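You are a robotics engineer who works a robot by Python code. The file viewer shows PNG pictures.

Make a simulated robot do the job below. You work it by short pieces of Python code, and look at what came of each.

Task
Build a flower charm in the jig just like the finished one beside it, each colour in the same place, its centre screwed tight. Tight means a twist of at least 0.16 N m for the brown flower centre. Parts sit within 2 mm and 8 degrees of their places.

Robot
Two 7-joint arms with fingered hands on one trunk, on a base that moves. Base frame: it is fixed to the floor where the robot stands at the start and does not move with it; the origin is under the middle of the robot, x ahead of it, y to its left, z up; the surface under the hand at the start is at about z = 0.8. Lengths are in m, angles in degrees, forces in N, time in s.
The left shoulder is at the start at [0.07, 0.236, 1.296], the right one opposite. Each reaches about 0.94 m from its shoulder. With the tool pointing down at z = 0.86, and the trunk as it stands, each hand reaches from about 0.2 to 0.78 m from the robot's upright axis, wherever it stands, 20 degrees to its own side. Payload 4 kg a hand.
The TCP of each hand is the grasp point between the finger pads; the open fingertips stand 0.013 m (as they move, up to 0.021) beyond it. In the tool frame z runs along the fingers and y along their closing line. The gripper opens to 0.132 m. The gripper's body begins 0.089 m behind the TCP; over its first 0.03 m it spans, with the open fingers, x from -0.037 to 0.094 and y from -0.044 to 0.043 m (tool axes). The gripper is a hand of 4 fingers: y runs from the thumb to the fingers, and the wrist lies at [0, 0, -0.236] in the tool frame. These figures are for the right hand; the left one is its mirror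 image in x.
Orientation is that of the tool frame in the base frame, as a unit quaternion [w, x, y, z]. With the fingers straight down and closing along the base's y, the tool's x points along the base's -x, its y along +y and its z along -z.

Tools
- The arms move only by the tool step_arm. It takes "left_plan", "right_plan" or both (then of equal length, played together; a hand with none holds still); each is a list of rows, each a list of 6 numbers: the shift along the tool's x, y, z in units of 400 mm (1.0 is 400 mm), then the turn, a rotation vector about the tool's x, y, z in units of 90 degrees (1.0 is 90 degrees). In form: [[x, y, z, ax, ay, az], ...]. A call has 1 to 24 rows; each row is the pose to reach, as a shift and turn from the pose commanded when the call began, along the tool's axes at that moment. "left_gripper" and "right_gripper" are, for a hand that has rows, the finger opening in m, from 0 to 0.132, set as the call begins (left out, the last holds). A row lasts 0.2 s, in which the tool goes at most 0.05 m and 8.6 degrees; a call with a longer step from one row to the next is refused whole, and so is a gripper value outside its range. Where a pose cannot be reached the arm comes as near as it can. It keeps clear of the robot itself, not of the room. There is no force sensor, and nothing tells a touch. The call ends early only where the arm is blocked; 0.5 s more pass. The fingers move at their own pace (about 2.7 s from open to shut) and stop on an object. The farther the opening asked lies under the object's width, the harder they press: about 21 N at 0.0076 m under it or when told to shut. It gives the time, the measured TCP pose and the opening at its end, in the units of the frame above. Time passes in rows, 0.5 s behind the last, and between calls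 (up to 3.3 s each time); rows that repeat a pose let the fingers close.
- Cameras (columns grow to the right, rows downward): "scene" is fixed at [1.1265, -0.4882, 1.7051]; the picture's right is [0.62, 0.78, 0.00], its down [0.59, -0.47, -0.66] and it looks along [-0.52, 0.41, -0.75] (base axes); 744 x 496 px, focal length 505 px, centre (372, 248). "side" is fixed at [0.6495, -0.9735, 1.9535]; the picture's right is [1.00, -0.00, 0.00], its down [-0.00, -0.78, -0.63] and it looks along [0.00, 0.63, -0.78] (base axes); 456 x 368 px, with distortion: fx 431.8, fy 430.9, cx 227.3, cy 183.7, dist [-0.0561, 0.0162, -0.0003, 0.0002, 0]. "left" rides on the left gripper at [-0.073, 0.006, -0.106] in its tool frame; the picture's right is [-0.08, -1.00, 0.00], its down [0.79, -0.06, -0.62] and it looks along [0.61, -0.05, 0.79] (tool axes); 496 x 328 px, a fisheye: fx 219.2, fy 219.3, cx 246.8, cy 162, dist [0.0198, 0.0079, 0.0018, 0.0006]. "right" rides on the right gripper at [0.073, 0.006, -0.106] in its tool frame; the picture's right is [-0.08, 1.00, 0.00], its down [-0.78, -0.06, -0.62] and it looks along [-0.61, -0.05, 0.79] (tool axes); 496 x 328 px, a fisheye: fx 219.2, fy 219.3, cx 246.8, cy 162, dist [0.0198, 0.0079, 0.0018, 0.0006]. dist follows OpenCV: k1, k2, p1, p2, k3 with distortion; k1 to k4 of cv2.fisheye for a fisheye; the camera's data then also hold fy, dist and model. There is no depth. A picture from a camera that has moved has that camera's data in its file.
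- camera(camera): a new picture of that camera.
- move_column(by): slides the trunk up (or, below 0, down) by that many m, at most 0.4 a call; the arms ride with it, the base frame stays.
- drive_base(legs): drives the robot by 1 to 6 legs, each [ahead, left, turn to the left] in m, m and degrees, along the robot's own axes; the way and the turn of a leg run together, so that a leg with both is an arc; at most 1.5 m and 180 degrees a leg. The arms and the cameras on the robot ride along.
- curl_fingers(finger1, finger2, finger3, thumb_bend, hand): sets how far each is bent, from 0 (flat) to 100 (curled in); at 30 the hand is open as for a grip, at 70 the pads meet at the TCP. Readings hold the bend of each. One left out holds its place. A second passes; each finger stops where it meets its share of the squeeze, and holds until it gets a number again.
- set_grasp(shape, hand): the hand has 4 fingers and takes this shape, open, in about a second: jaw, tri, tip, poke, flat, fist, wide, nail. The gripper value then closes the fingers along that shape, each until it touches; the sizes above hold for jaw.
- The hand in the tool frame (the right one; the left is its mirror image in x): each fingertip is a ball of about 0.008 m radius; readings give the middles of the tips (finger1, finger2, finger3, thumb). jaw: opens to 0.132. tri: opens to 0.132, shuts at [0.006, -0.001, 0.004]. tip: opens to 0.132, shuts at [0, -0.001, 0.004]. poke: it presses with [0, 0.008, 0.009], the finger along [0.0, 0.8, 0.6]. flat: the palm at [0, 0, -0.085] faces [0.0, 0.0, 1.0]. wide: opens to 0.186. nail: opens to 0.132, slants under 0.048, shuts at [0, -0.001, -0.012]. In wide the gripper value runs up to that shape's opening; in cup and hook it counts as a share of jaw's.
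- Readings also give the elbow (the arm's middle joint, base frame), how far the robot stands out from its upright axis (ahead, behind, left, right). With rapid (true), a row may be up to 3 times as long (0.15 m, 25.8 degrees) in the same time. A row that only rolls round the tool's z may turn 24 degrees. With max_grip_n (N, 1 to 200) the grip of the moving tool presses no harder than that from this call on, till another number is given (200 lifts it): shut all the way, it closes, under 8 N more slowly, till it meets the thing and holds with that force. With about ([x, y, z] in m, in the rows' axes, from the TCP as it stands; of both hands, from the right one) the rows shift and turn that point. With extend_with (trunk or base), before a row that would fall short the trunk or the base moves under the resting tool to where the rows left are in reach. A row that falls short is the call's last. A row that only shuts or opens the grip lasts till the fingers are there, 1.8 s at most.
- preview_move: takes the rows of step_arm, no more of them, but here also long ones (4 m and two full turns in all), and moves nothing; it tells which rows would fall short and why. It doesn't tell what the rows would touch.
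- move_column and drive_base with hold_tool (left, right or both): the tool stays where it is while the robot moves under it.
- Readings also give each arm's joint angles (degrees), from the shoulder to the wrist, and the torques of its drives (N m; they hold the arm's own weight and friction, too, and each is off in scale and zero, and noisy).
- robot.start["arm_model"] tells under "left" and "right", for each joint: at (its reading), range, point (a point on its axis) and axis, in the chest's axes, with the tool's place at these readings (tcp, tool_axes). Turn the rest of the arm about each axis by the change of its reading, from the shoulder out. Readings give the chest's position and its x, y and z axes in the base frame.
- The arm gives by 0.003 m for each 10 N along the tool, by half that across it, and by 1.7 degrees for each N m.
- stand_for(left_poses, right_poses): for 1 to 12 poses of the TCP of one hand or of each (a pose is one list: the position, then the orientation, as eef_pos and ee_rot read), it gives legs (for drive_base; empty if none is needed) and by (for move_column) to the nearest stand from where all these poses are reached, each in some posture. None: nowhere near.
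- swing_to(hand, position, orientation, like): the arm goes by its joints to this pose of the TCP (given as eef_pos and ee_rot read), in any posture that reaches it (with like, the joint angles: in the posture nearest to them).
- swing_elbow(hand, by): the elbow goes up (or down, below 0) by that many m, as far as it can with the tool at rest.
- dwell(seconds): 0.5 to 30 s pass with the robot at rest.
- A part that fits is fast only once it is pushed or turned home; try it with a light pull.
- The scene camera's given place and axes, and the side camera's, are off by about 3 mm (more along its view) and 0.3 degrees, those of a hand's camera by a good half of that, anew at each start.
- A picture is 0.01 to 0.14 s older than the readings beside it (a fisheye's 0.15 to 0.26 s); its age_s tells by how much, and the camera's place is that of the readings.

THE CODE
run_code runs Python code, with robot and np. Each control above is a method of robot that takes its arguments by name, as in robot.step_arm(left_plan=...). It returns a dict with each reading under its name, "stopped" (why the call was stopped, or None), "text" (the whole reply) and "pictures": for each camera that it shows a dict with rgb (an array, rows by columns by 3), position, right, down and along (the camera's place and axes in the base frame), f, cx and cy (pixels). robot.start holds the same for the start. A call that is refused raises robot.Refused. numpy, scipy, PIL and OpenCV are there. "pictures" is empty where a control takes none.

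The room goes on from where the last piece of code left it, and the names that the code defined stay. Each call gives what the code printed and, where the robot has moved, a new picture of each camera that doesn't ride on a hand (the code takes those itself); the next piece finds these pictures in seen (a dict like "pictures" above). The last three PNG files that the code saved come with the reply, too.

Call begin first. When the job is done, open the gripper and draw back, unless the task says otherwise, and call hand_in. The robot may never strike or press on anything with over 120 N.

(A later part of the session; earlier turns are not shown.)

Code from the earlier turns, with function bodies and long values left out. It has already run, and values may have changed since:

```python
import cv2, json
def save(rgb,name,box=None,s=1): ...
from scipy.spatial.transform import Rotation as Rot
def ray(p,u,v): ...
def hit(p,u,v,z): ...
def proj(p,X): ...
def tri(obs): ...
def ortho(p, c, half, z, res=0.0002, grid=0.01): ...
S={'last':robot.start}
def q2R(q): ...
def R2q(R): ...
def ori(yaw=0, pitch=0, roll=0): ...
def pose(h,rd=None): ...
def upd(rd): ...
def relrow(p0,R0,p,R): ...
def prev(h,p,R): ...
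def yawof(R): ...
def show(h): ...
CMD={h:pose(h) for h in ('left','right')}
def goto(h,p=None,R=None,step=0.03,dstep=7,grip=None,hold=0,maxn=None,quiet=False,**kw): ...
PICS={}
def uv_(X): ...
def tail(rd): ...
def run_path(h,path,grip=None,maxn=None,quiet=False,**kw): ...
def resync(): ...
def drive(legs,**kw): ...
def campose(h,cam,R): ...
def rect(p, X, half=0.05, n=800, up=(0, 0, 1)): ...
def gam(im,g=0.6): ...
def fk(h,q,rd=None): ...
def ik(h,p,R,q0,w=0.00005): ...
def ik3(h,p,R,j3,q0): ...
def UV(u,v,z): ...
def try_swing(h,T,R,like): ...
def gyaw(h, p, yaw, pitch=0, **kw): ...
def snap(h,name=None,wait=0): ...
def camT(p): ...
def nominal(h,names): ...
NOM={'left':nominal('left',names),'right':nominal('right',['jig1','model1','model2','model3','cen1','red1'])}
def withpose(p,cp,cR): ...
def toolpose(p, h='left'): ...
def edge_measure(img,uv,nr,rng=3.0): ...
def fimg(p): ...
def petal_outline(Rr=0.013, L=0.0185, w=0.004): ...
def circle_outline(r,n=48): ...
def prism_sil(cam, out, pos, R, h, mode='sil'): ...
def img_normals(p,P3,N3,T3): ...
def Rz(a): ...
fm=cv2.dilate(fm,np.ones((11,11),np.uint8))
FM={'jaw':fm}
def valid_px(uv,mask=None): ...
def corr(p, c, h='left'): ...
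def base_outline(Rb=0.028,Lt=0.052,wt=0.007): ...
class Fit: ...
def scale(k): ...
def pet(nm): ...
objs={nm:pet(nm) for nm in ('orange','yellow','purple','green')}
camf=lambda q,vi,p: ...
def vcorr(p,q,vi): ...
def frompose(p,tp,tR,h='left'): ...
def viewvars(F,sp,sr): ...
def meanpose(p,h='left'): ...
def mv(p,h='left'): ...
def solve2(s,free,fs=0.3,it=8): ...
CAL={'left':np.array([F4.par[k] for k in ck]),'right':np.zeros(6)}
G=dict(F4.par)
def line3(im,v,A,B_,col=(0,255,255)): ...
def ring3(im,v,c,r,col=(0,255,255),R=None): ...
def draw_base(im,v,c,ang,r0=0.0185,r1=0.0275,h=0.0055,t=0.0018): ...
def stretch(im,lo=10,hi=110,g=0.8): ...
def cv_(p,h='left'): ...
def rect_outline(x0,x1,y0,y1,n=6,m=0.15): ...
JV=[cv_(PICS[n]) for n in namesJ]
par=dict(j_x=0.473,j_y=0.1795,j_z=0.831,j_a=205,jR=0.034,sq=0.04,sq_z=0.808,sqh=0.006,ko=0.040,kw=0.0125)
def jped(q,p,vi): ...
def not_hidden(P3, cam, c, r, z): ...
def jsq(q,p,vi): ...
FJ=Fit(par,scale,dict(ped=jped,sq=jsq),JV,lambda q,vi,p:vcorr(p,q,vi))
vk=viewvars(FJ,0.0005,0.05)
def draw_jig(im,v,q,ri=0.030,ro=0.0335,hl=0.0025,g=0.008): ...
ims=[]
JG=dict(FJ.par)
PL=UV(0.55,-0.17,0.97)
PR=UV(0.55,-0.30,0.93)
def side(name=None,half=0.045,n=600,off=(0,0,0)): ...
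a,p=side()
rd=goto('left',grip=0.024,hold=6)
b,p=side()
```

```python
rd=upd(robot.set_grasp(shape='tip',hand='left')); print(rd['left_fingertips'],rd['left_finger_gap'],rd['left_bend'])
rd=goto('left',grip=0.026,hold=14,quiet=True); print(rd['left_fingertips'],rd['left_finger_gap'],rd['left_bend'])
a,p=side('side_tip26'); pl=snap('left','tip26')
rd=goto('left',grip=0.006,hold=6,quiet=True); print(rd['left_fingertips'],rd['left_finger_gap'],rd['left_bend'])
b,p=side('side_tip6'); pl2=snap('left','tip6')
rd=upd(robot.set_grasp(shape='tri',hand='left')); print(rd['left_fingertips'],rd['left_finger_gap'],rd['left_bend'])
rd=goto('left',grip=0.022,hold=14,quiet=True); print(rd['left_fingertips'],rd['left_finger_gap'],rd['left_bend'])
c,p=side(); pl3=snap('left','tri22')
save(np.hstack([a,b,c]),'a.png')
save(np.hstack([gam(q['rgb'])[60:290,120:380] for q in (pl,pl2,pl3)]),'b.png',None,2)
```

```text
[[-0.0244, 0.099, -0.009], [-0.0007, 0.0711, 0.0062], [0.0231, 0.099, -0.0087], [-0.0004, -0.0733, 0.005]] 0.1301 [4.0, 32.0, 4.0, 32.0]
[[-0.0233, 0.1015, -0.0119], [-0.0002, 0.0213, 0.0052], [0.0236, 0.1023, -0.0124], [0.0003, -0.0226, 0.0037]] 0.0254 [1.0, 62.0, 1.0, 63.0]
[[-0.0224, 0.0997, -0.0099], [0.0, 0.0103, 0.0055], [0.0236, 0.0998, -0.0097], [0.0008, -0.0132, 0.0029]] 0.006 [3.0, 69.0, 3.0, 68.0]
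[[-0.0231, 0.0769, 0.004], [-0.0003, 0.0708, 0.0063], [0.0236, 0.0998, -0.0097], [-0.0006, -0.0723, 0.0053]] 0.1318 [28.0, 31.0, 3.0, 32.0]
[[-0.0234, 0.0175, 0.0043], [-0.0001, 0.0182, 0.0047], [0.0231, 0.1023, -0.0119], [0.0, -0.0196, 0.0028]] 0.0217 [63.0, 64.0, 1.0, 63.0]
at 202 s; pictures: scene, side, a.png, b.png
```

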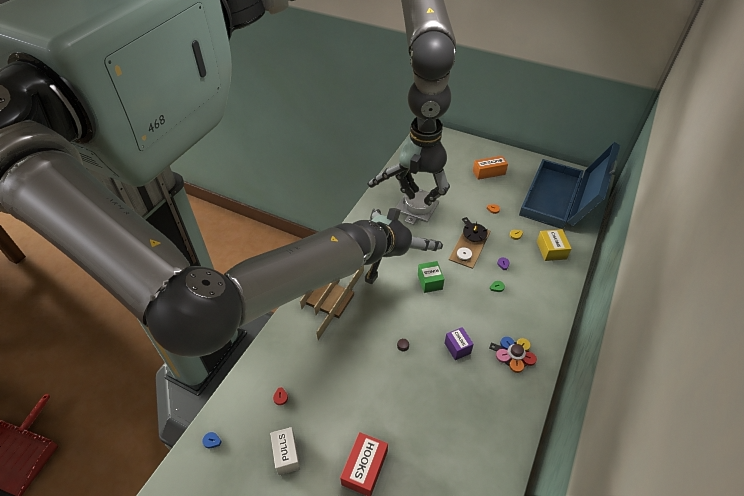

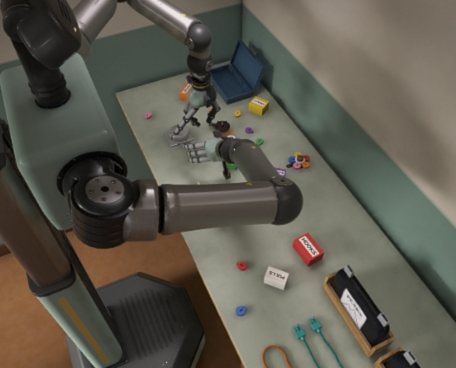

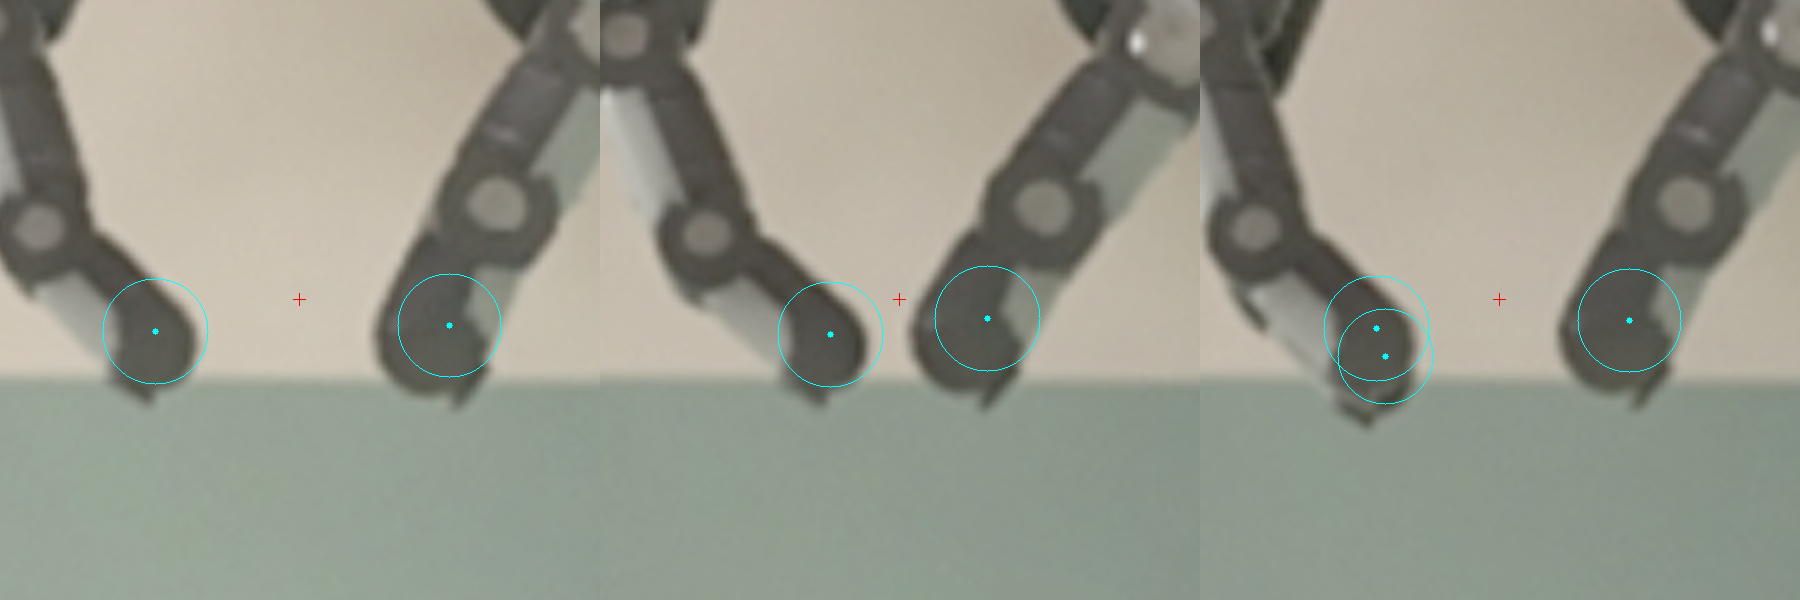

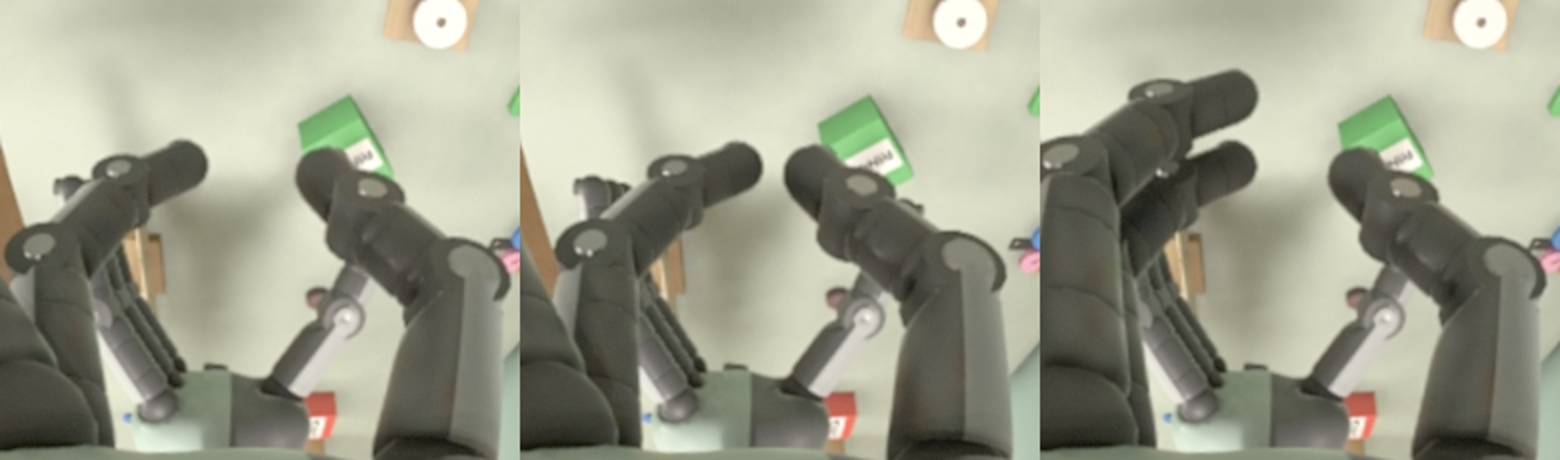

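```python
gyaw('right',UV(0.55,-0.36,0.99),110,-45,quiet=True)
gyaw('right',UV(0.50,-0.60,1.02),60,0)
def toolcam(p,h='left'):
    # camera expressed in the tool frame
    c=CAL[h]; return withpose(p,NOM[h][0]+c[3:6],NOM[h][1]*Rot.from_rotvec(c[:3],degrees=True))
def sphere_sil(cam,c,r,n=40):
    a=c-cam; D=np.linalg.norm(a); a=a/D; e1=np.cross(a,[0,1,0]); e1/=np.linalg.norm(e1); e2=np.cross(a,e1)
    t=np.arange(n)*2*np.pi/n; N=np.outer(np.cos(t),e1)+np.outer(np.sin(t),e2); T=np.cross(a,N)
    P=c-a*r*r/D+N*r*np.sqrt(1-(r/D)**2)
    return P,N,T
ims=[]
for n in ('tip26','tip6','nail36'):
    p=toolcam(PICS[n]); v=rect(p,(0,0,0.0),0.035,600,up=(0,0,-1)); im=gam(v['rgb']).copy(); ft=PICS[n]['rd']['left_fingertips']
    for t,r_ in ((ft[1],0.008),(ft[3],0.0095)):
        for u in proj(v,sphere_sil(p['position'],np.array(t),r_)[0]): cv2.circle(im,(int(u[0]),int(u[1])),1,(0,255,255),-1)
    ims.append(im)
save(np.hstack(ims),'a.png')
```

```text
err mm [-1.  -2.9 -0.8] deg 0.23 | right t 206.9 p [ 0.7057 -0.3354  1.0192] yaw 60.0 z-axis [-0.002   0.0035 -1.    ] gap 0.1317 J [112.9, 39.9, -115.1, 129.7, -71.1, 7.0, 52.4] elb [0.7552, -0.6008, 1.4196]
at 207 s; pictures: scene, side, a.png
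```

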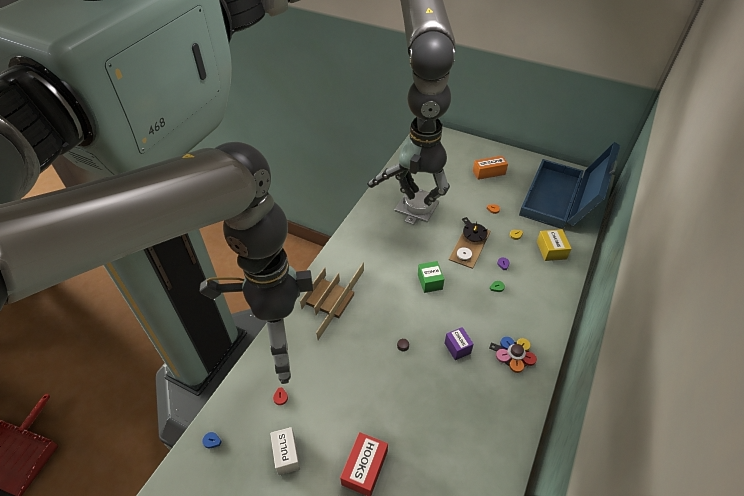

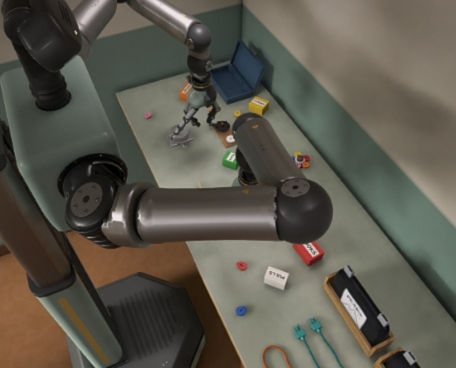

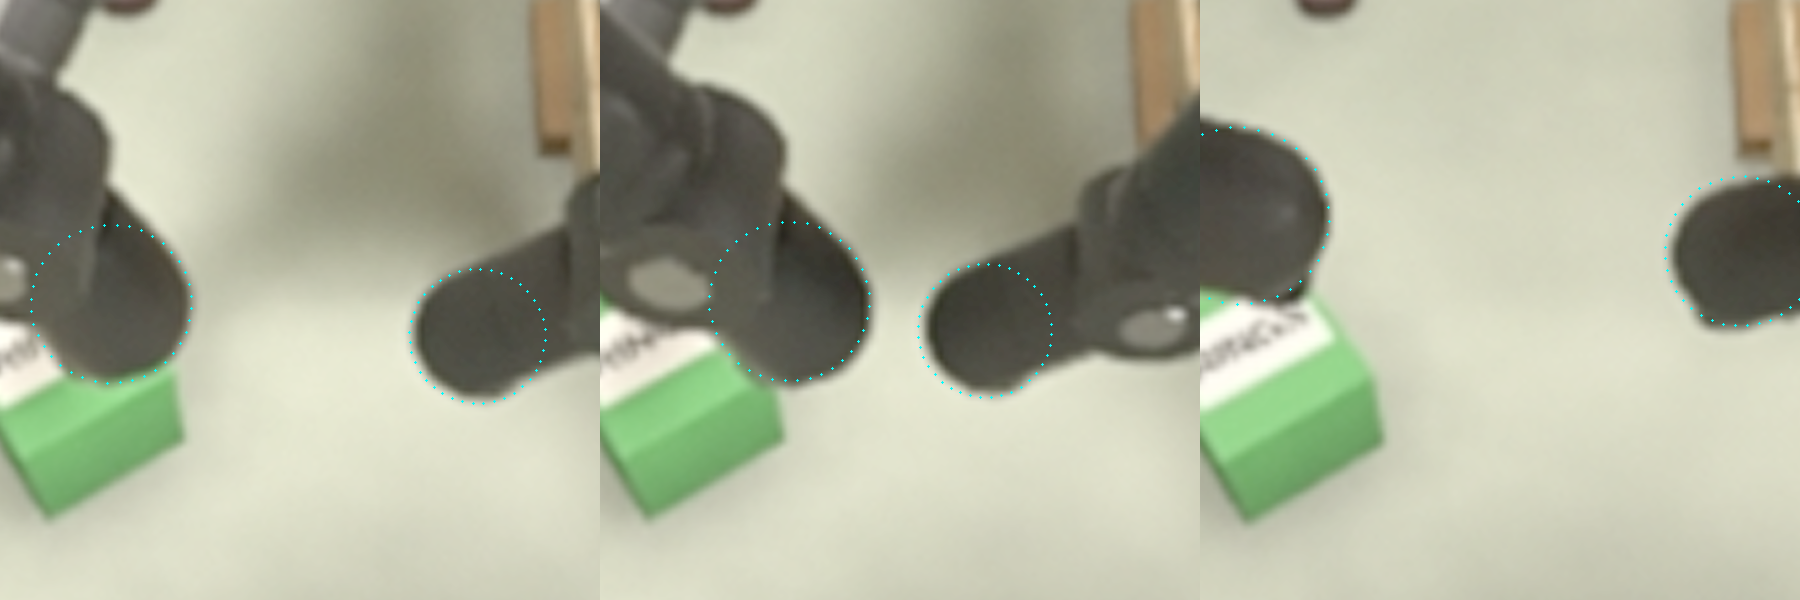

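```python
rd=upd(robot.set_grasp(shape='tip',hand='left'))
rd=goto('left',grip=0.014,hold=14,quiet=True); print(rd['left_fingertips'],rd['left_finger_gap'])
p=snap('left','tip14',wait=0.5)
def mkmask(p,th=100,dil=9):
    rgb=p['rgb'].astype(float); g=rgb.mean(2); sat=rgb.max(2)-rgb.min(2)
    m=((g<th)&(sat<35)).astype(np.uint8); m[282:,:]=1
    m=cv2.morphologyEx(m,cv2.MORPH_CLOSE,np.ones((9,9),np.uint8))
    n,lab=cv2.connectedComponents(m); m=(lab==lab[320,250]).astype(np.uint8)
    return cv2.dilate(m,cv2.getStructuringElement(cv2.MORPH_ELLIPSE,(dil,dil)))
FM['tip14']=mkmask(p)
SCN={}   # static things: name -> function(q,p,vi)
def static_petal(x,y,a,z=None):
    z=G['zt'] if z is None else z
    return lambda q,p,vi: prism_sil(p['position'],petal_outline(G['pR'],G['pL'],G['pw']),np.array([x,y,z+G['ph']]),Rz(a),G['ph'])
for nm in ('orange','yellow','purple','green'): SCN[nm]=static_petal(G[nm+'_x'],G[nm+'_y'],G[nm+'_a'])
SCN['w']=lambda q,p,vi: objs['w'](G,p,vi)
SCN['b']=lambda q,p,vi: objs['b'](G,p,vi)
def localize(p,mask,keys=None,verbose=True,rng=(4,2.5,2),ming=10):
    v=cv_(p); ob={k:SCN[k] for k in (keys or SCN)}
    L=Fit({},scale,ob,[v],lambda q,vi,p:vcorr(p,q,vi)); vk=viewvars(L,0.0008,0.07)
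    for r_,fs in zip(rng,(1,0.4,0.3)): L.measure(r_,mask,ming); L.solve(vk,fs,5)
    if verbose: L.report()
    c=L.camf(L.par,0,v); cp,cR=camT(c); tc=toolcam(p); op,oR=camT(tc)
    tR=cR*oR.inv(); tp=cp-tR.apply(op); c['tool']=(tp,tR); c['L']=L
    return c
def nudge(h,dp,dyaw=0,hold=1,**kw):
    return gyaw(h,CMD[h][0]+np.array(dp),S['yaw_'+h]+dyaw,0,hold=hold,**kw)
stud=np.array([G['b_x'],G['b_y'],G['b_z']])
def tcp_for(point,yaw,off): return np.array(point)-ori(yaw).apply(off)
PG=tcp_for(stud+[0,0,0.0145],164.8,[0,-0.0005,0.0045]); print(PG)
gyaw('left',PG+[0,0,0.08],164.8)
gyaw('left',PG+[0,0,0.025],164.8,step=0.015)
p=snap('left','h1',wait=1); c=localize(p,FM['tip14']); print('tool-target',(c['tool'][0]-PG)*1000,yawof(c['tool'][1]),c['tool'][1].apply([0,0,1]))
im=p['rgb'].copy(); im[FM['tip14']>0,2]=150; save(im,'a.png',None,2); save(c['L'].draw(0,stud,0.06,700),'b.png')
```

```text
[[-0.0228, 0.1019, -0.0126], [0.0004, 0.0153, 0.005], [0.0231, 0.1023, -0.0119], [0.0, -0.0168, 0.0027]] 0.0149
[0.6328 0.2158 0.8394]
err mm [ 0.3  2.  -0.2] deg 0.14 | left t 215.9 p [0.6331 0.2178 0.9192] yaw 164.9 z-axis [ 0.  0. -1.] gap 0.0148 J [93.6, 46.7, -113.6, 81.2, -69.5, 5.4, -5.3] elb [0.3633, 0.2103, 1.3297]
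err mm [ 2.6  1.3 -1. ] deg 0.14 | left t 217.3 p [0.6354 0.2171 0.8634] yaw 164.7 z-axis [-0.002   0.0003 -1.    ] gap 0.0148 J [89.1, 44.0, -116.8, 77.0, -63.0, 5.2, -6.0] elb [0.3775, 0.2084, 1.3036]
rms 0.155 n 276 | v0_x=-0.42(0.15) v0_y=0.66(0.16) v0_z=0.13(0.14) v0_rx=0.00(0.04) v0_ry=0.02(0.05) v0_rz=0.04(0.03)
tool-target [ 2.644   2.7361 24.7377] 164.74455931073967 [-0.0015  0.0008 -1.    ]
at 218 s; pictures: scene, side, a.png, b.png
```

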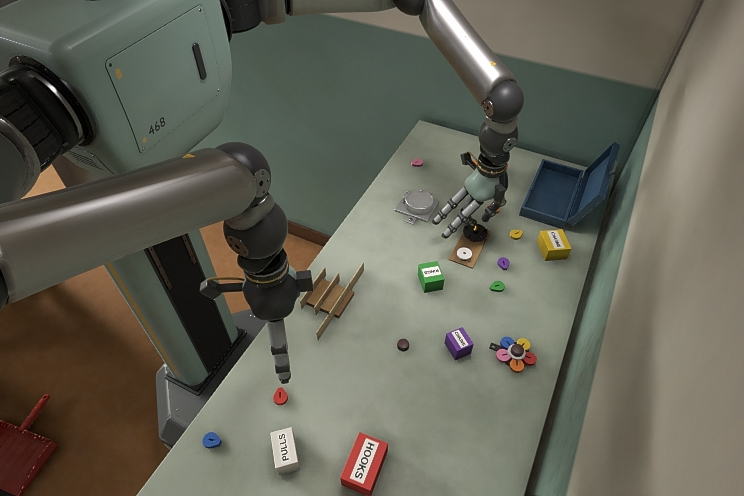

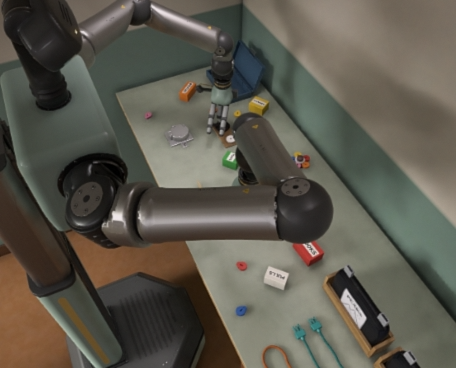

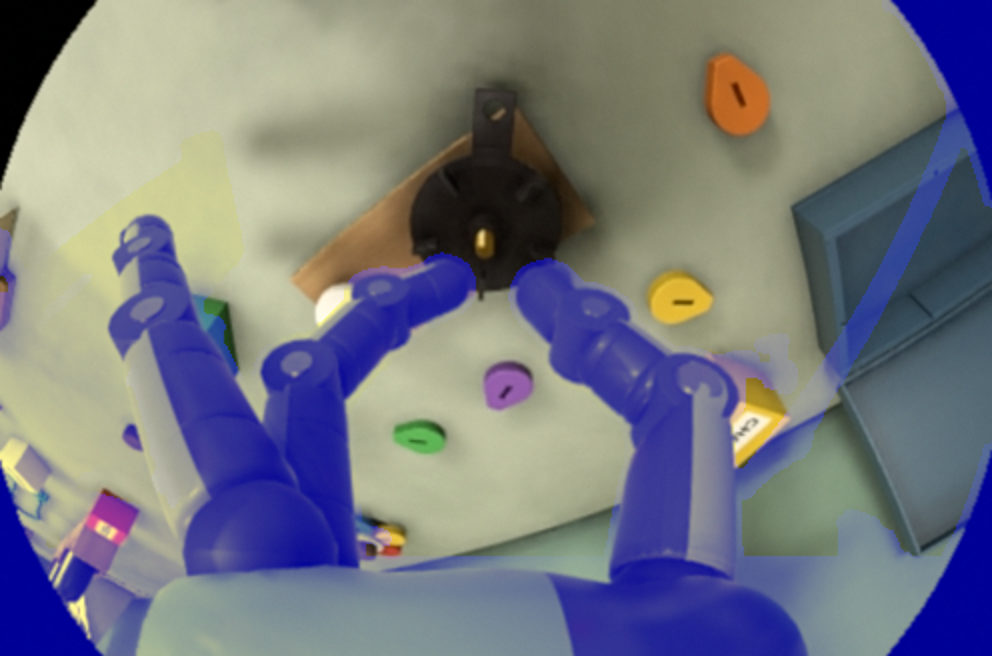

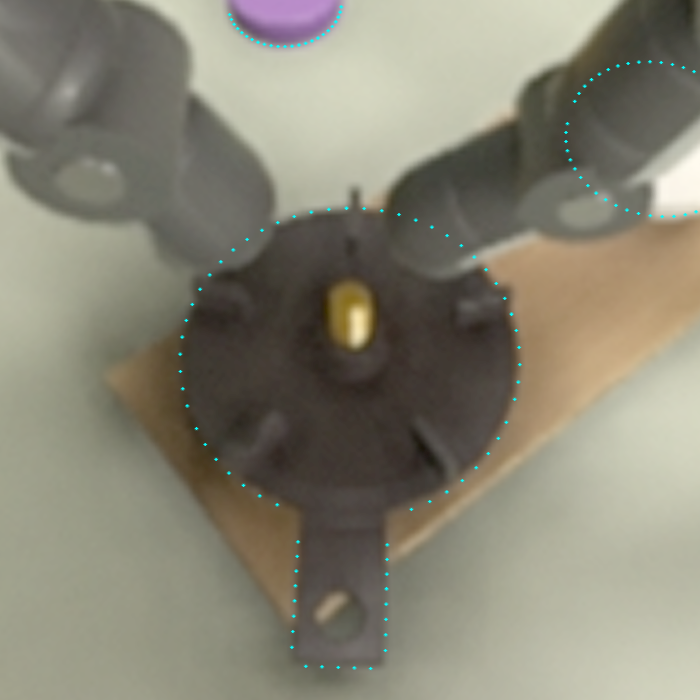

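```python
def servo(target,mask,keys=None,tol=0.0004,n=3,yaw=None,wait=1.0):
    for i in range(n+1):
        p=snap('left',wait=wait); c=localize(p,mask,keys,False); e=c['tool'][0]-np.array(target)
        ey=0 if yaw is None else (yawof(c['tool'][1])-yaw+180)%360-180
        print(' servo err',np.round(e*1000,2),'yaw %.2f'%ey,'rms %.2f n %d'%(c['L'].rms,c['L'].n))
        if (np.linalg.norm(e)<tol and abs(ey)<0.4) or i==n: break
        if np.linalg.norm(e)>0.006: print('big error'); break
        nudge('left',-e,-ey,quiet=True)
    return p,c
nudge('left',[-0.00264,-0.00274,-0.005],quiet=True)
p,c=servo(PG+[0,0,0.0197],FM['tip14'])
nudge('left',[0,0,-0.0197],step=0.005,quiet=True)
p,c=servo(PG,FM['tip14'])
save(c['L'].draw(0,stud,0.06,700),'b.png')
```

```text
servo err [-0.73 -0.89  0.61] yaw 0.00 rms 0.16 n 271
 servo err [ 0.25 -0.08 -0.44] yaw 0.00 rms 0.15 n 269
 servo err [ 0.24 -0.07 -0.47] yaw 0.00 rms 0.18 n 270
 servo err [-0.11 -0.8   0.49] yaw 0.00 rms 0.15 n 270
 servo err [-0.41  0.23  0.6 ] yaw 0.00 rms 0.20 n 248
 servo err [-0.38  0.25  0.58] yaw 0.00 rms 0.21 n 249
 servo err [-0.16  0.37 -0.53] yaw 0.00 rms 0.20 n 250
 servo err [ 0.93 -0.01  0.32] yaw 0.00 rms 0.16 n 233
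at 231 s; pictures: scene, side, b.png
```

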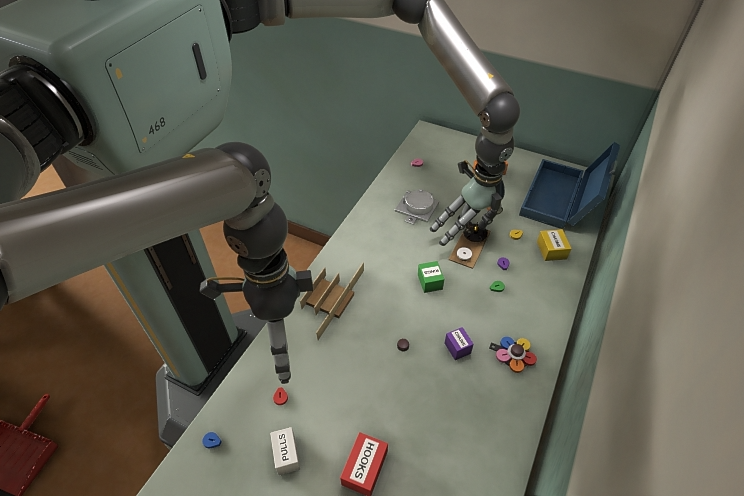

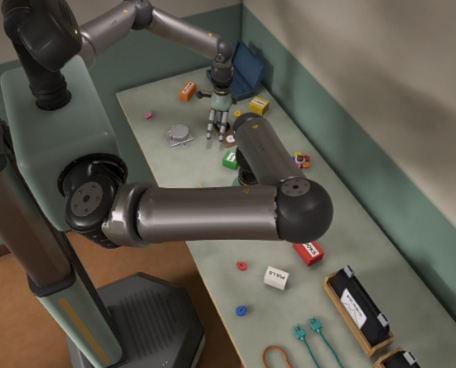

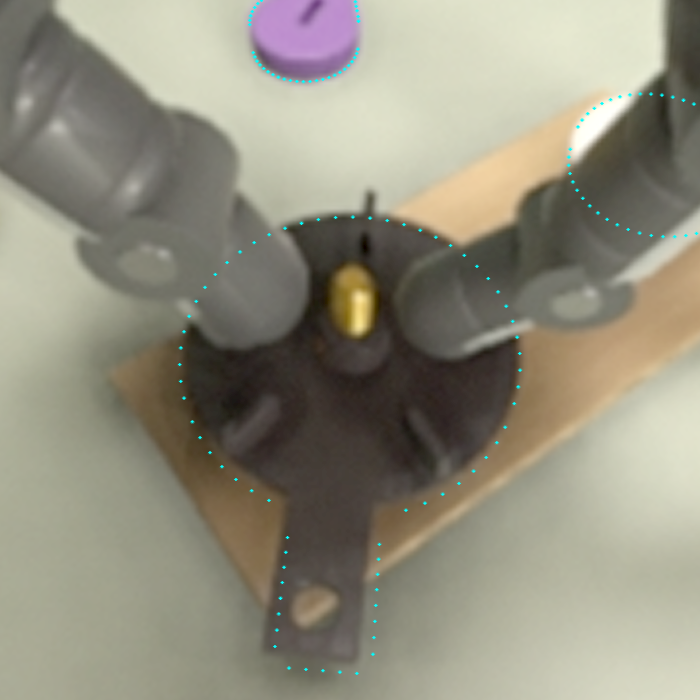

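```python
def tiltR(q,n): return Rot.from_rotvec([q.get(n+'_rx',0),q.get(n+'_ry',0),0],degrees=True)*Rz(q[n+'_a'])
def plate_obj(q,p,vi): return prism_sil(p['position'],base_outline(G['bR'],G['bL'],G['bw']),np.array([q['b_x'],q['b_y'],q['b_z']]),tiltR(q,'b'),G['bh'])
def fit_obj(c,obj,par,prior,mask,rng=(5,3,2),ming=8,verbose=True):
    O=Fit(par,scale,{'o':obj},[c],lambda q,vi,p:p,prior)
    for r_,fs in zip(rng,(1.2,0.5,0.3,0.3)): O.measure(r_,mask,ming); O.solve(list(par),fs,6)
    if verbose: O.report()
    return O
p=snap('left',wait=0.5); c=localize(p,FM['tip14'],['orange','yellow','purple','green'])
print('tool',c['tool'][0]*1000)
O=fit_obj(c,plate_obj,dict(b_x=G['b_x'],b_y=G['b_y'],b_z=G['b_z'],b_a=162,b_rx=0,b_ry=0),dict(b_rx=2,b_ry=2,b_z=0.001),FM['tip14'])
save(O.draw(0,stud,0.06,700),'b.png')
```

```text
rms 0.125 n 199 | v0_x=-0.23(0.16) v0_y=-0.51(0.21) v0_z=0.24(0.17) v0_rx=-0.01(0.05) v0_ry=-0.00(0.06) v0_rz=0.02(0.04)
tool [633.7695 215.7807 839.7216]
rms 0.179 n 50 | b_x=634.52(0.15) b_y=215.80(0.10) b_z=820.08(0.35) b_a=162.60(0.15) b_rx=-0.37(0.80) b_ry=0.51(0.54)
at 232 s; pictures: scene, side, b.png
```

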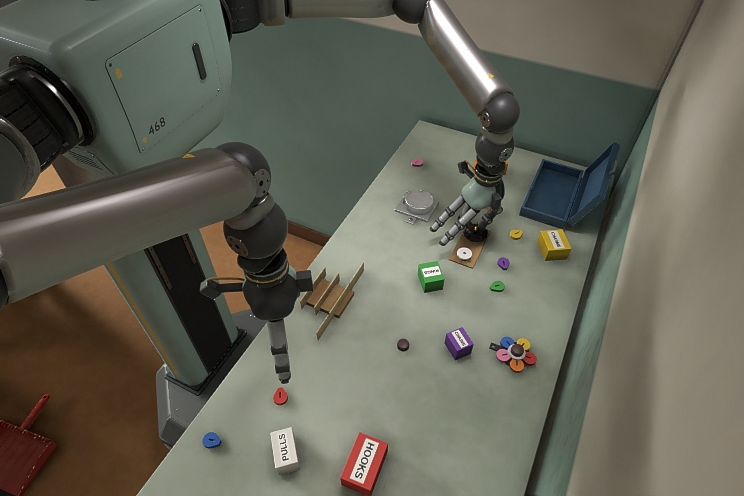

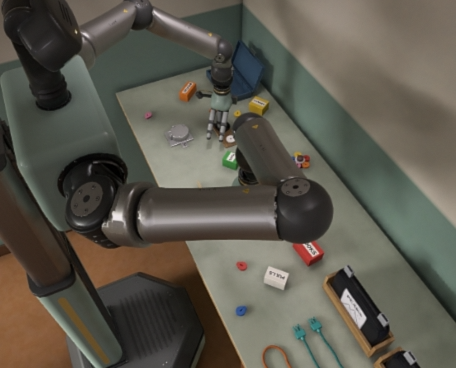

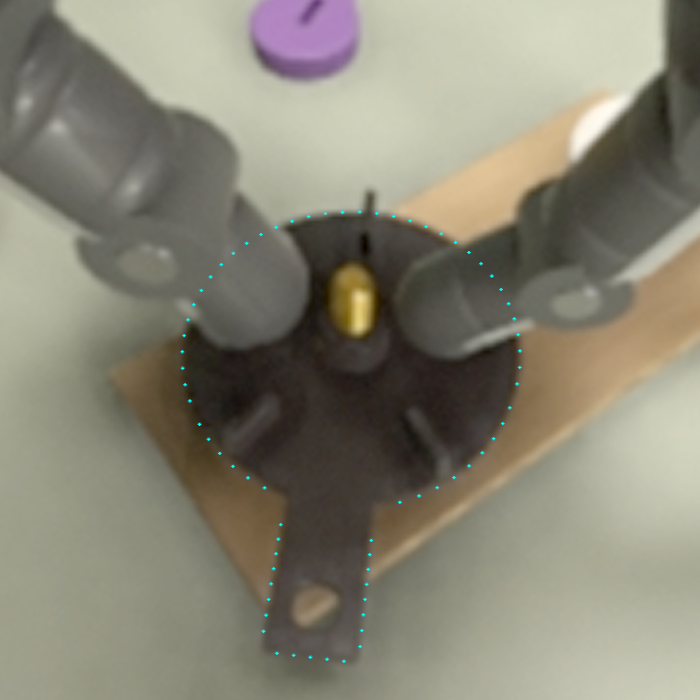

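```python
rd=goto('left',grip=0.0095,hold=4,quiet=True); print(rd['left_finger_gap'])
nudge('left',[0.0004,0,0],quiet=True)
p=snap('left',wait=0.7); c=localize(p,FM['tip14'],['orange','yellow','purple','green']); print('tool',c['tool'][0]*1000)
rd=goto('left',grip=0.0,maxn=10,hold=8,quiet=True); print(rd['left_finger_gap'],rd['left_fingertips'])
FM['tip6']=mkmask(PICS['tip6'])|FM['tip14']
p=snap('left',wait=0.7); c=localize(p,FM['tip6'],['orange','yellow','purple','green']); print('tool',c['tool'][0]*1000)
O=fit_obj(c,plate_obj,dict(O.par),dict(b_rx=2,b_ry=2,b_z=0.001),FM['tip6'])
save(O.draw(0,stud,0.06,700),'b.png')
```

```text
0.0106
rms 0.156 n 199 | v0_x=-0.21(0.17) v0_y=-0.46(0.21) v0_z=0.23(0.17) v0_rx=-0.02(0.05) v0_ry=-0.00(0.06) v0_rz=0.02(0.04)
tool [633.7921 215.8141 839.7153]
0.0051 [[-0.0228, 0.0767, 0.0045], [0.0001, 0.0078, 0.0045], [0.0233, 0.0828, 0.0017], [0.0002, -0.0097, 0.0028]]
rms 0.132 n 158 | v0_x=-0.16(0.17) v0_y=-0.49(0.22) v0_z=0.20(0.18) v0_rx=-0.01(0.05) v0_ry=-0.00(0.06) v0_rz=0.02(0.04)
tool [633.7902 215.7412 839.8764]
rms 0.342 n 46 | b_x=636.06(0.16) b_y=216.31(0.10) b_z=820.26(0.40) b_a=160.03(0.17) b_rx=0.86(1.21) b_ry=-0.20(0.62)
at 238 s; pictures: scene, side, b.png
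```

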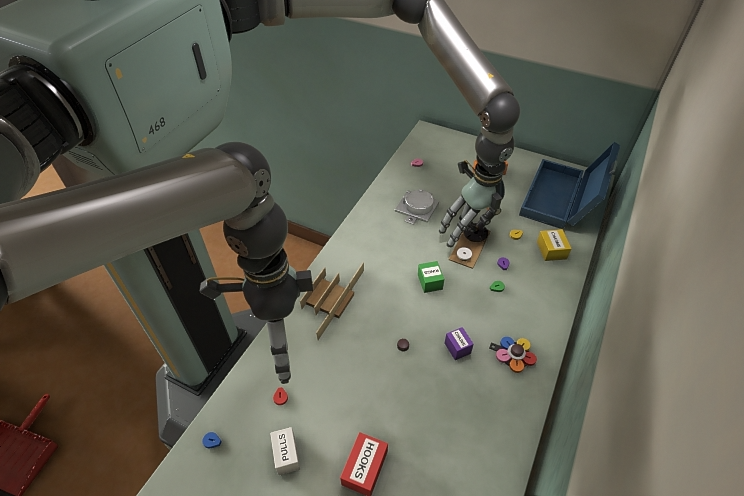

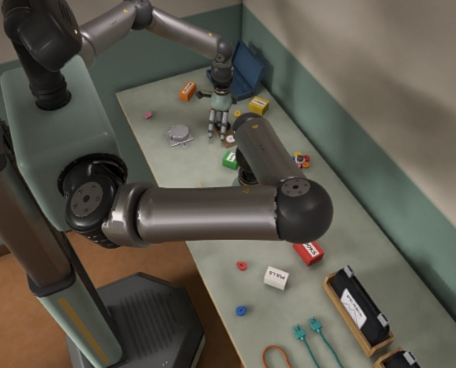

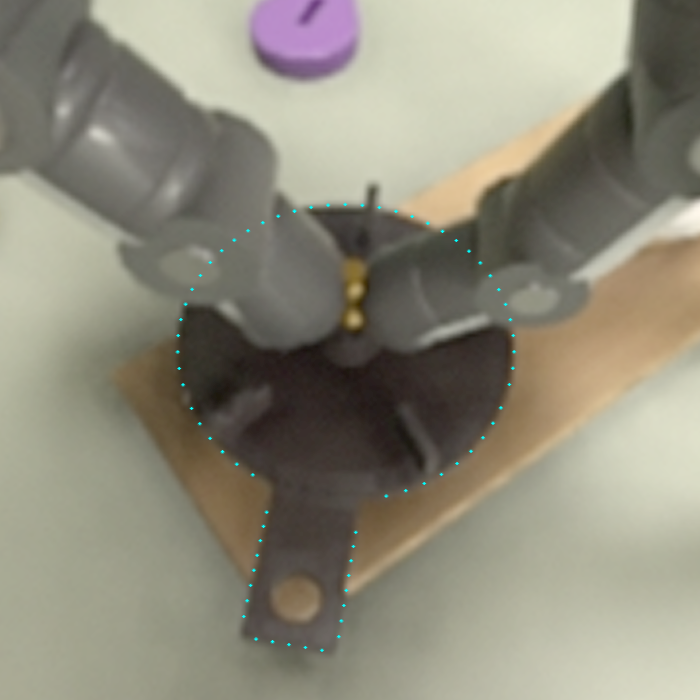

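```python
def held(O,c,n='b'):
    tp,tR=c['tool']; P=np.array([O.par[n+'_x'],O.par[n+'_y'],O.par[n+'_z']]); R=tiltR(O.par,n)
    hp=tR.inv().apply(P-tp); hR=tR.inv()*R
    print('in tool mm',np.round(hp*1000,2),'yaw rel %.2f'%((O.par[n+'_a']-yawof(tR)+180)%360-180),'tilt in tool',np.round(np.degrees(hR.apply([0,0,1])[:2]),2))
    return hp,hR
held(O,c)
nudge('left',[0,0,0.005],step=0.002,quiet=True)
p=snap('left',wait=0.7); c=localize(p,FM['tip6'],['orange','yellow','purple','green']); print('tool',c['tool'][0]*1000,S['last']['left_finger_gap'],S['last']['left_fingertips'])
pp=dict(O.par); pp['b_z']+=0.004
O=fit_obj(c,plate_obj,pp,dict(b_rx=4,b_ry=4,b_z=0.003),FM['tip6']); held(O,c)
save(O.draw(0,stud,0.06,700),'b.png'); save(gam(p['rgb']),'a.png',None,2)
```

```text
in tool mm [ 2.09 -1.15 19.61] yaw rel -4.74 tilt in tool [-0.09  0.91]
rms 0.125 n 163 | v0_x=-0.08(0.18) v0_y=-0.43(0.22) v0_z=-0.23(0.18) v0_rx=-0.03(0.05) v0_ry=0.02(0.06) v0_rz=-0.01(0.04)
tool [633.2651 214.9445 844.2537] 0.0031 [[-0.0232, 0.0832, 0.0016], [0.0005, 0.0091, 0.005], [0.0223, 0.0833, 0.0013], [0.0002, -0.0097, 0.0028]]
rms 0.217 n 45 | b_x=635.80(0.17) b_y=215.66(0.09) b_z=824.33(0.44) b_a=159.41(0.17) b_rx=2.76(1.52) b_ry=-1.67(0.65)
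in tool mm [ 2.27 -1.34 19.92] yaw rel -5.34 tilt in tool [-0.94  3.05]
at 240 s; pictures: scene, side, b.png, a.png
```

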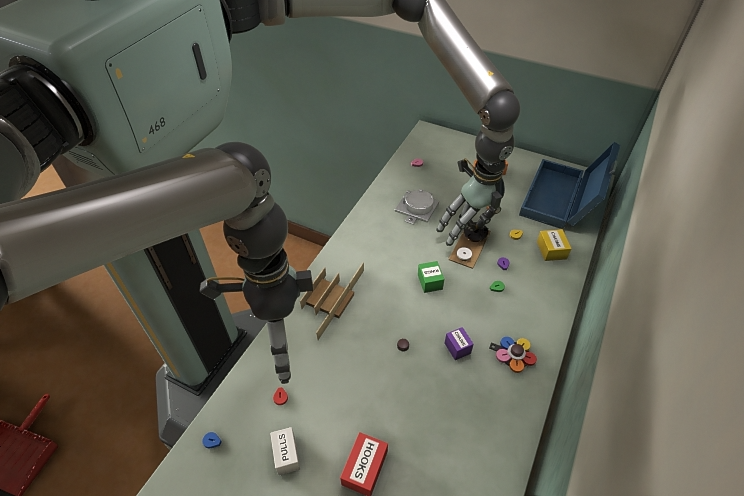

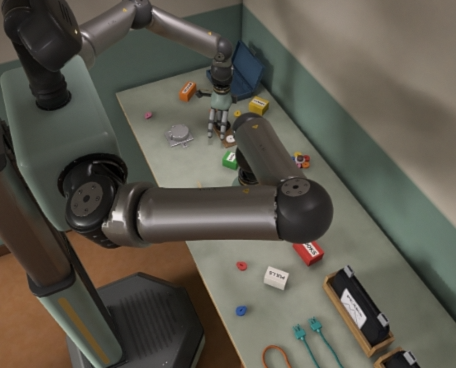

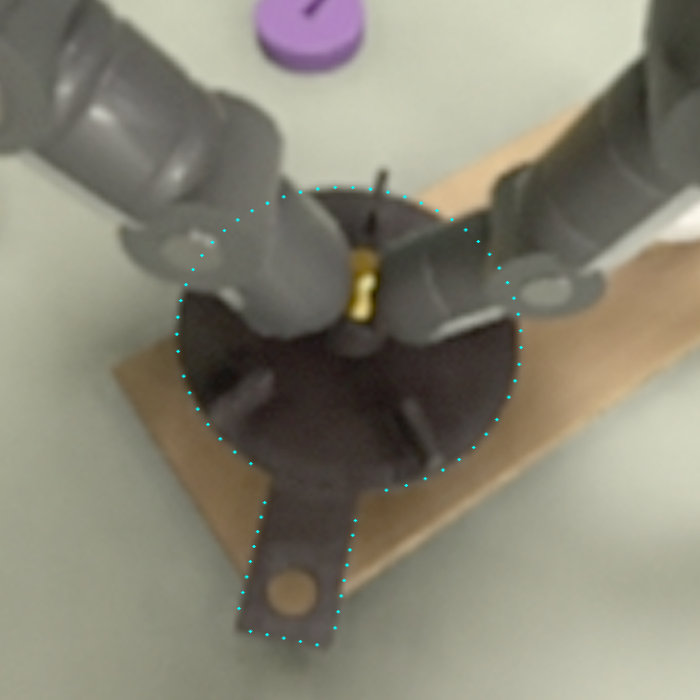

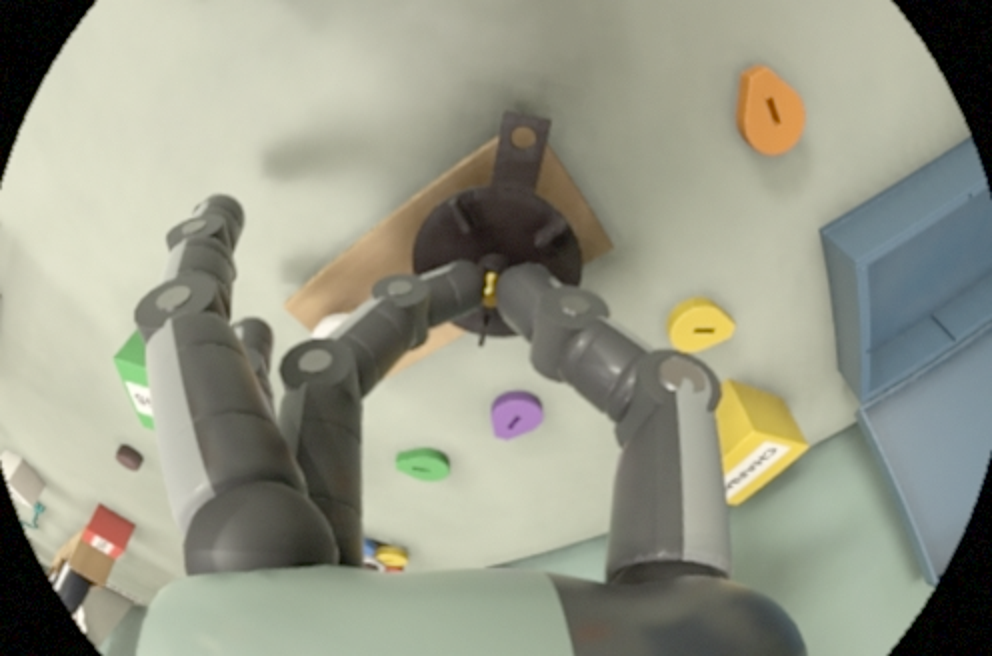

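```python
for i in range(2):
    p=snap('left',wait=3); c=localize(p,FM['tip6'],['orange','yellow','purple','green'],False); print('tool',c['tool'][0]*1000,S['last']['left_finger_gap'],S['last']['left_fingertips'])
    O=fit_obj(c,plate_obj,dict(O.par),dict(b_rx=4,b_ry=4,b_z=0.003),FM['tip6']); held(O,c)
v=rect(c,stud+[0,0,0.008],0.035,700); im=stretch(v['rgb'],0,140); save(im,'a.png')
```

```text
tool [633.2604 214.9358 844.296 ] 0.0031 [[-0.0232, 0.0832, 0.0016], [0.0005, 0.0091, 0.005], [0.0223, 0.0833, 0.0013], [0.0002, -0.0097, 0.0028]]
rms 0.184 n 45 | b_x=635.74(0.17) b_y=215.63(0.09) b_z=824.34(0.47) b_a=159.33(0.16) b_rx=3.06(1.50) b_ry=-1.99(0.74)
in tool mm [ 2.23 -1.31 19.95] yaw rel -5.43 tilt in tool [-1.18  3.43]
tool [633.2707 214.9454 844.2937] 0.0031 [[-0.0232, 0.0832, 0.0016], [0.0005, 0.0091, 0.005], [0.0223, 0.0833, 0.0013], [0.0002, -0.0097, 0.0028]]
rms 0.139 n 45 | b_x=635.80(0.17) b_y=215.64(0.09) b_z=824.29(0.45) b_a=159.36(0.16) b_rx=3.27(1.46) b_ry=-2.06(0.73)
in tool mm [ 2.28 -1.32 20.  ] yaw rel -5.40 tilt in tool [-1.18  3.65]
at 246 s; pictures: scene, side, a.png
```

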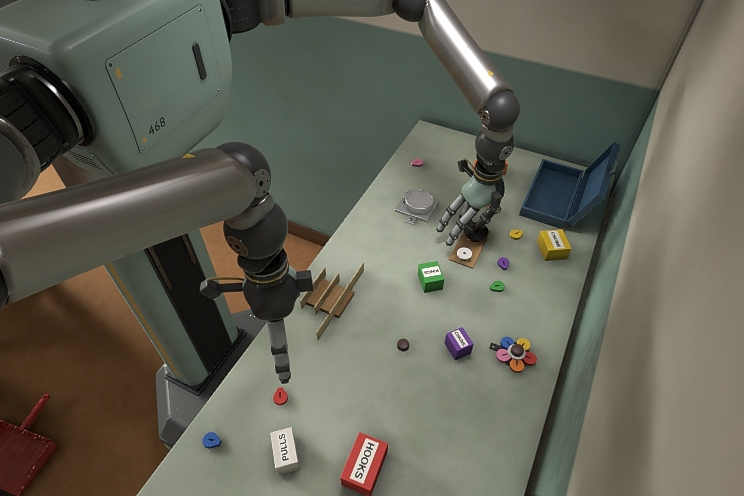

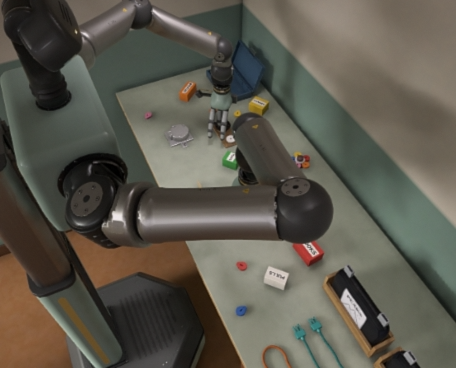

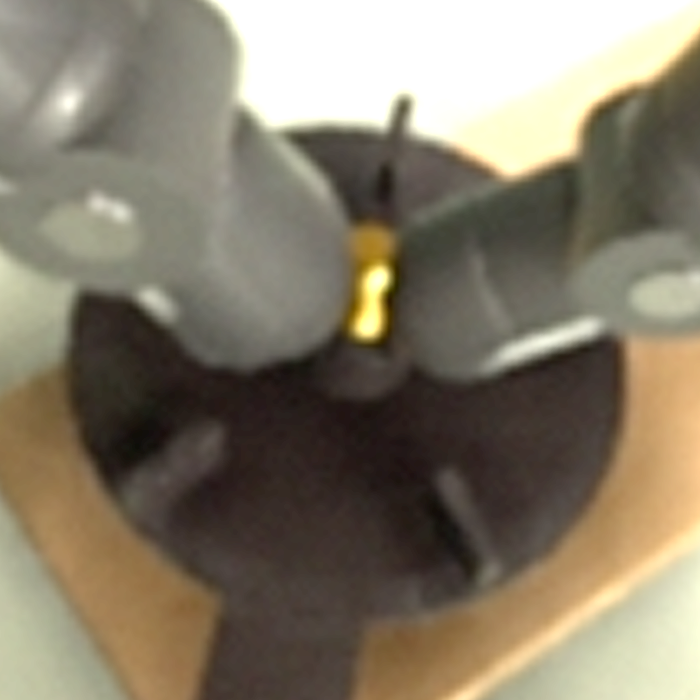

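```python
HP,HR=held(O,c)
print(hit(JV[5],*proj(JV[5],[0.341,0.292,0.808])[0],0.808), proj(JV[6],[0.341,0.292,0.808]), proj(JV[7],[0.341,0.292,0.808]))
par={k:v for k,v in JG.items() if not k.startswith('v')}; par.update(pink_x=0.342,pink_y=0.292,pink_a=100)
save(np.hstack([ortho(JV[i],(0.341,0.292),0.04,0.8086,0.0002) for i in (3,7,8)]),'a.png')
nudge('left',[0,0,0.06],step=0.01,quiet=True)
```

```text
in tool mm [ 2.28 -1.32 20.  ] yaw rel -5.40 tilt in tool [-1.18  3.65]
[0.341 0.292 0.808] [[47.5154 32.4739]] [[106.3964 158.8799]]
at 247 s; pictures: scene, side, a.png
```

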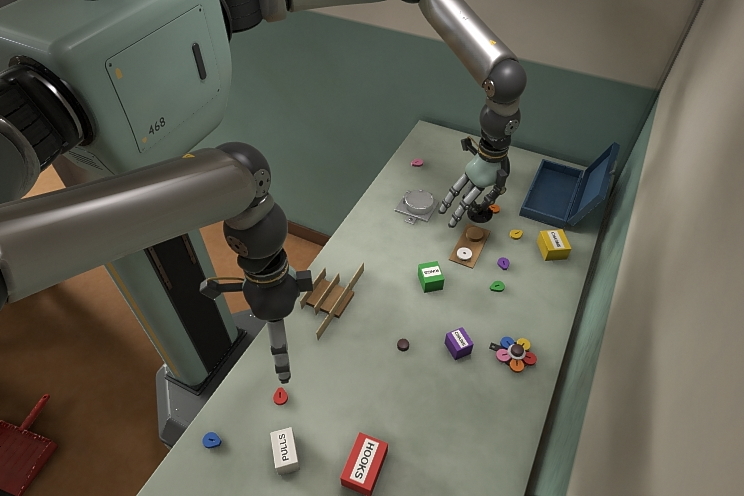

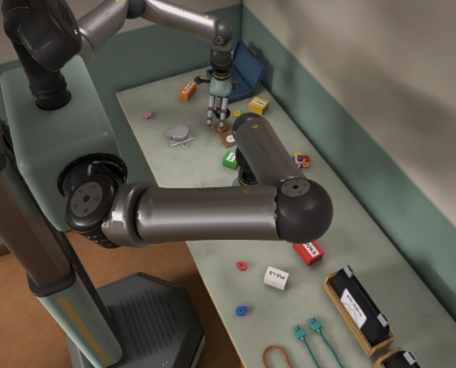

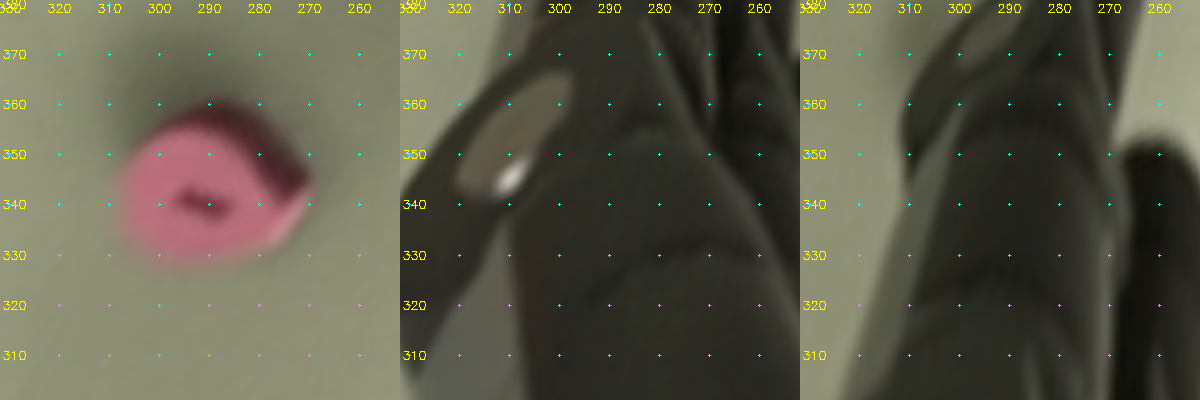

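```python
par.update(pink_x=0.3415,pink_y=0.294,pink_a=70)
ob=dict(SCN); ob.update(ped=jped,sq=jsq,pink=lambda q,p,vi: prism_sil(p['position'],petal_outline(G['pR'],G['pL'],G['pw']),np.array([q['pink_x'],q['pink_y'],G['zt']+G['ph']]),Rz(q['pink_a']),G['ph']))
FJ=Fit(par,scale,ob,JV,lambda q,vi,p:vcorr(p,q,vi)); vk=viewvars(FJ,0.0006,0.06)
jk=['j_x','j_y','j_z','j_a','jR','sq','sq_z','pink_x','pink_y','pink_a']
for r_,fs in ((4,1),(2.5,0.4),(2,0.3)): FJ.measure(r_,fm,8,0.4); FJ.solve(jk+vk,fs,5)
FJ.report(jk)
JG={k:v for k,v in FJ.par.items() if not k.startswith('v')}
del SCN['b']
SCN['pink']=static_petal(JG['pink_x'],JG['pink_y'],JG['pink_a'])
JC=np.array([JG['j_x'],JG['j_y'],JG['j_z']])
# tool pose that holds the plate level and aligned
def tool_for(Pobj,Robj,hp,hR):
    tR=Robj*hR.inv(); return np.array(Pobj)-tR.apply(hp),tR
tp,tR=tool_for(JC+[0,0,0.003+0.012],Rz(JG['j_a']),HP,HR); print(tp,yawof(tR),tR.apply([0,0,1]))
gyaw('left',tp+[0,0,0.04],yawof(tR)%360,step=0.015,dstep=4)
goto('left',tp,tR,step=0.008,hold=1)
p=snap('left','hov1',wait=1); save(gam(p['rgb'],0.8),'a.png',None,2)
```

```text
rms 0.208 n 1728 | j_x=472.96(0.09) j_y=180.75(0.09) j_z=830.68(0.14) j_a=204.64(0.14) jR=34.48(0.06) sq=39.32(0.11) sq_z=808.63(0.33) pink_x=341.70(0.19) pink_y=295.36(0.17) pink_a=71.19(0.99)
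[0.4714 0.1798 0.8658] -149.92447449274937 [ 0.0141 -0.0654 -0.9978]
err mm [ 0.5  3.6 -1.5] deg 0.35 | left t 249.9 p [0.4719 0.1834 0.9043] yaw -149.9 z-axis [ 0.0016 -0.0058 -1.    ] gap 0.0031 J [91.1, 72.3, -111.7, 113.6, -70.6, -7.7, 44.7] elb [0.213, 0.2392, 1.3169]
err mm [ 0.8  0.6 -0.2] deg 0.29 | left t 251.9 p [0.4722 0.1804 0.8656] yaw -149.7 z-axis [ 0.0128 -0.0628 -0.9979] gap 0.0031 J [85.7, 71.6, -112.6, 108.7, -63.5, -6.3, 39.9] elb [0.2147, 0.2399, 1.3027]
at 253 s; pictures: scene, side, a.png
```

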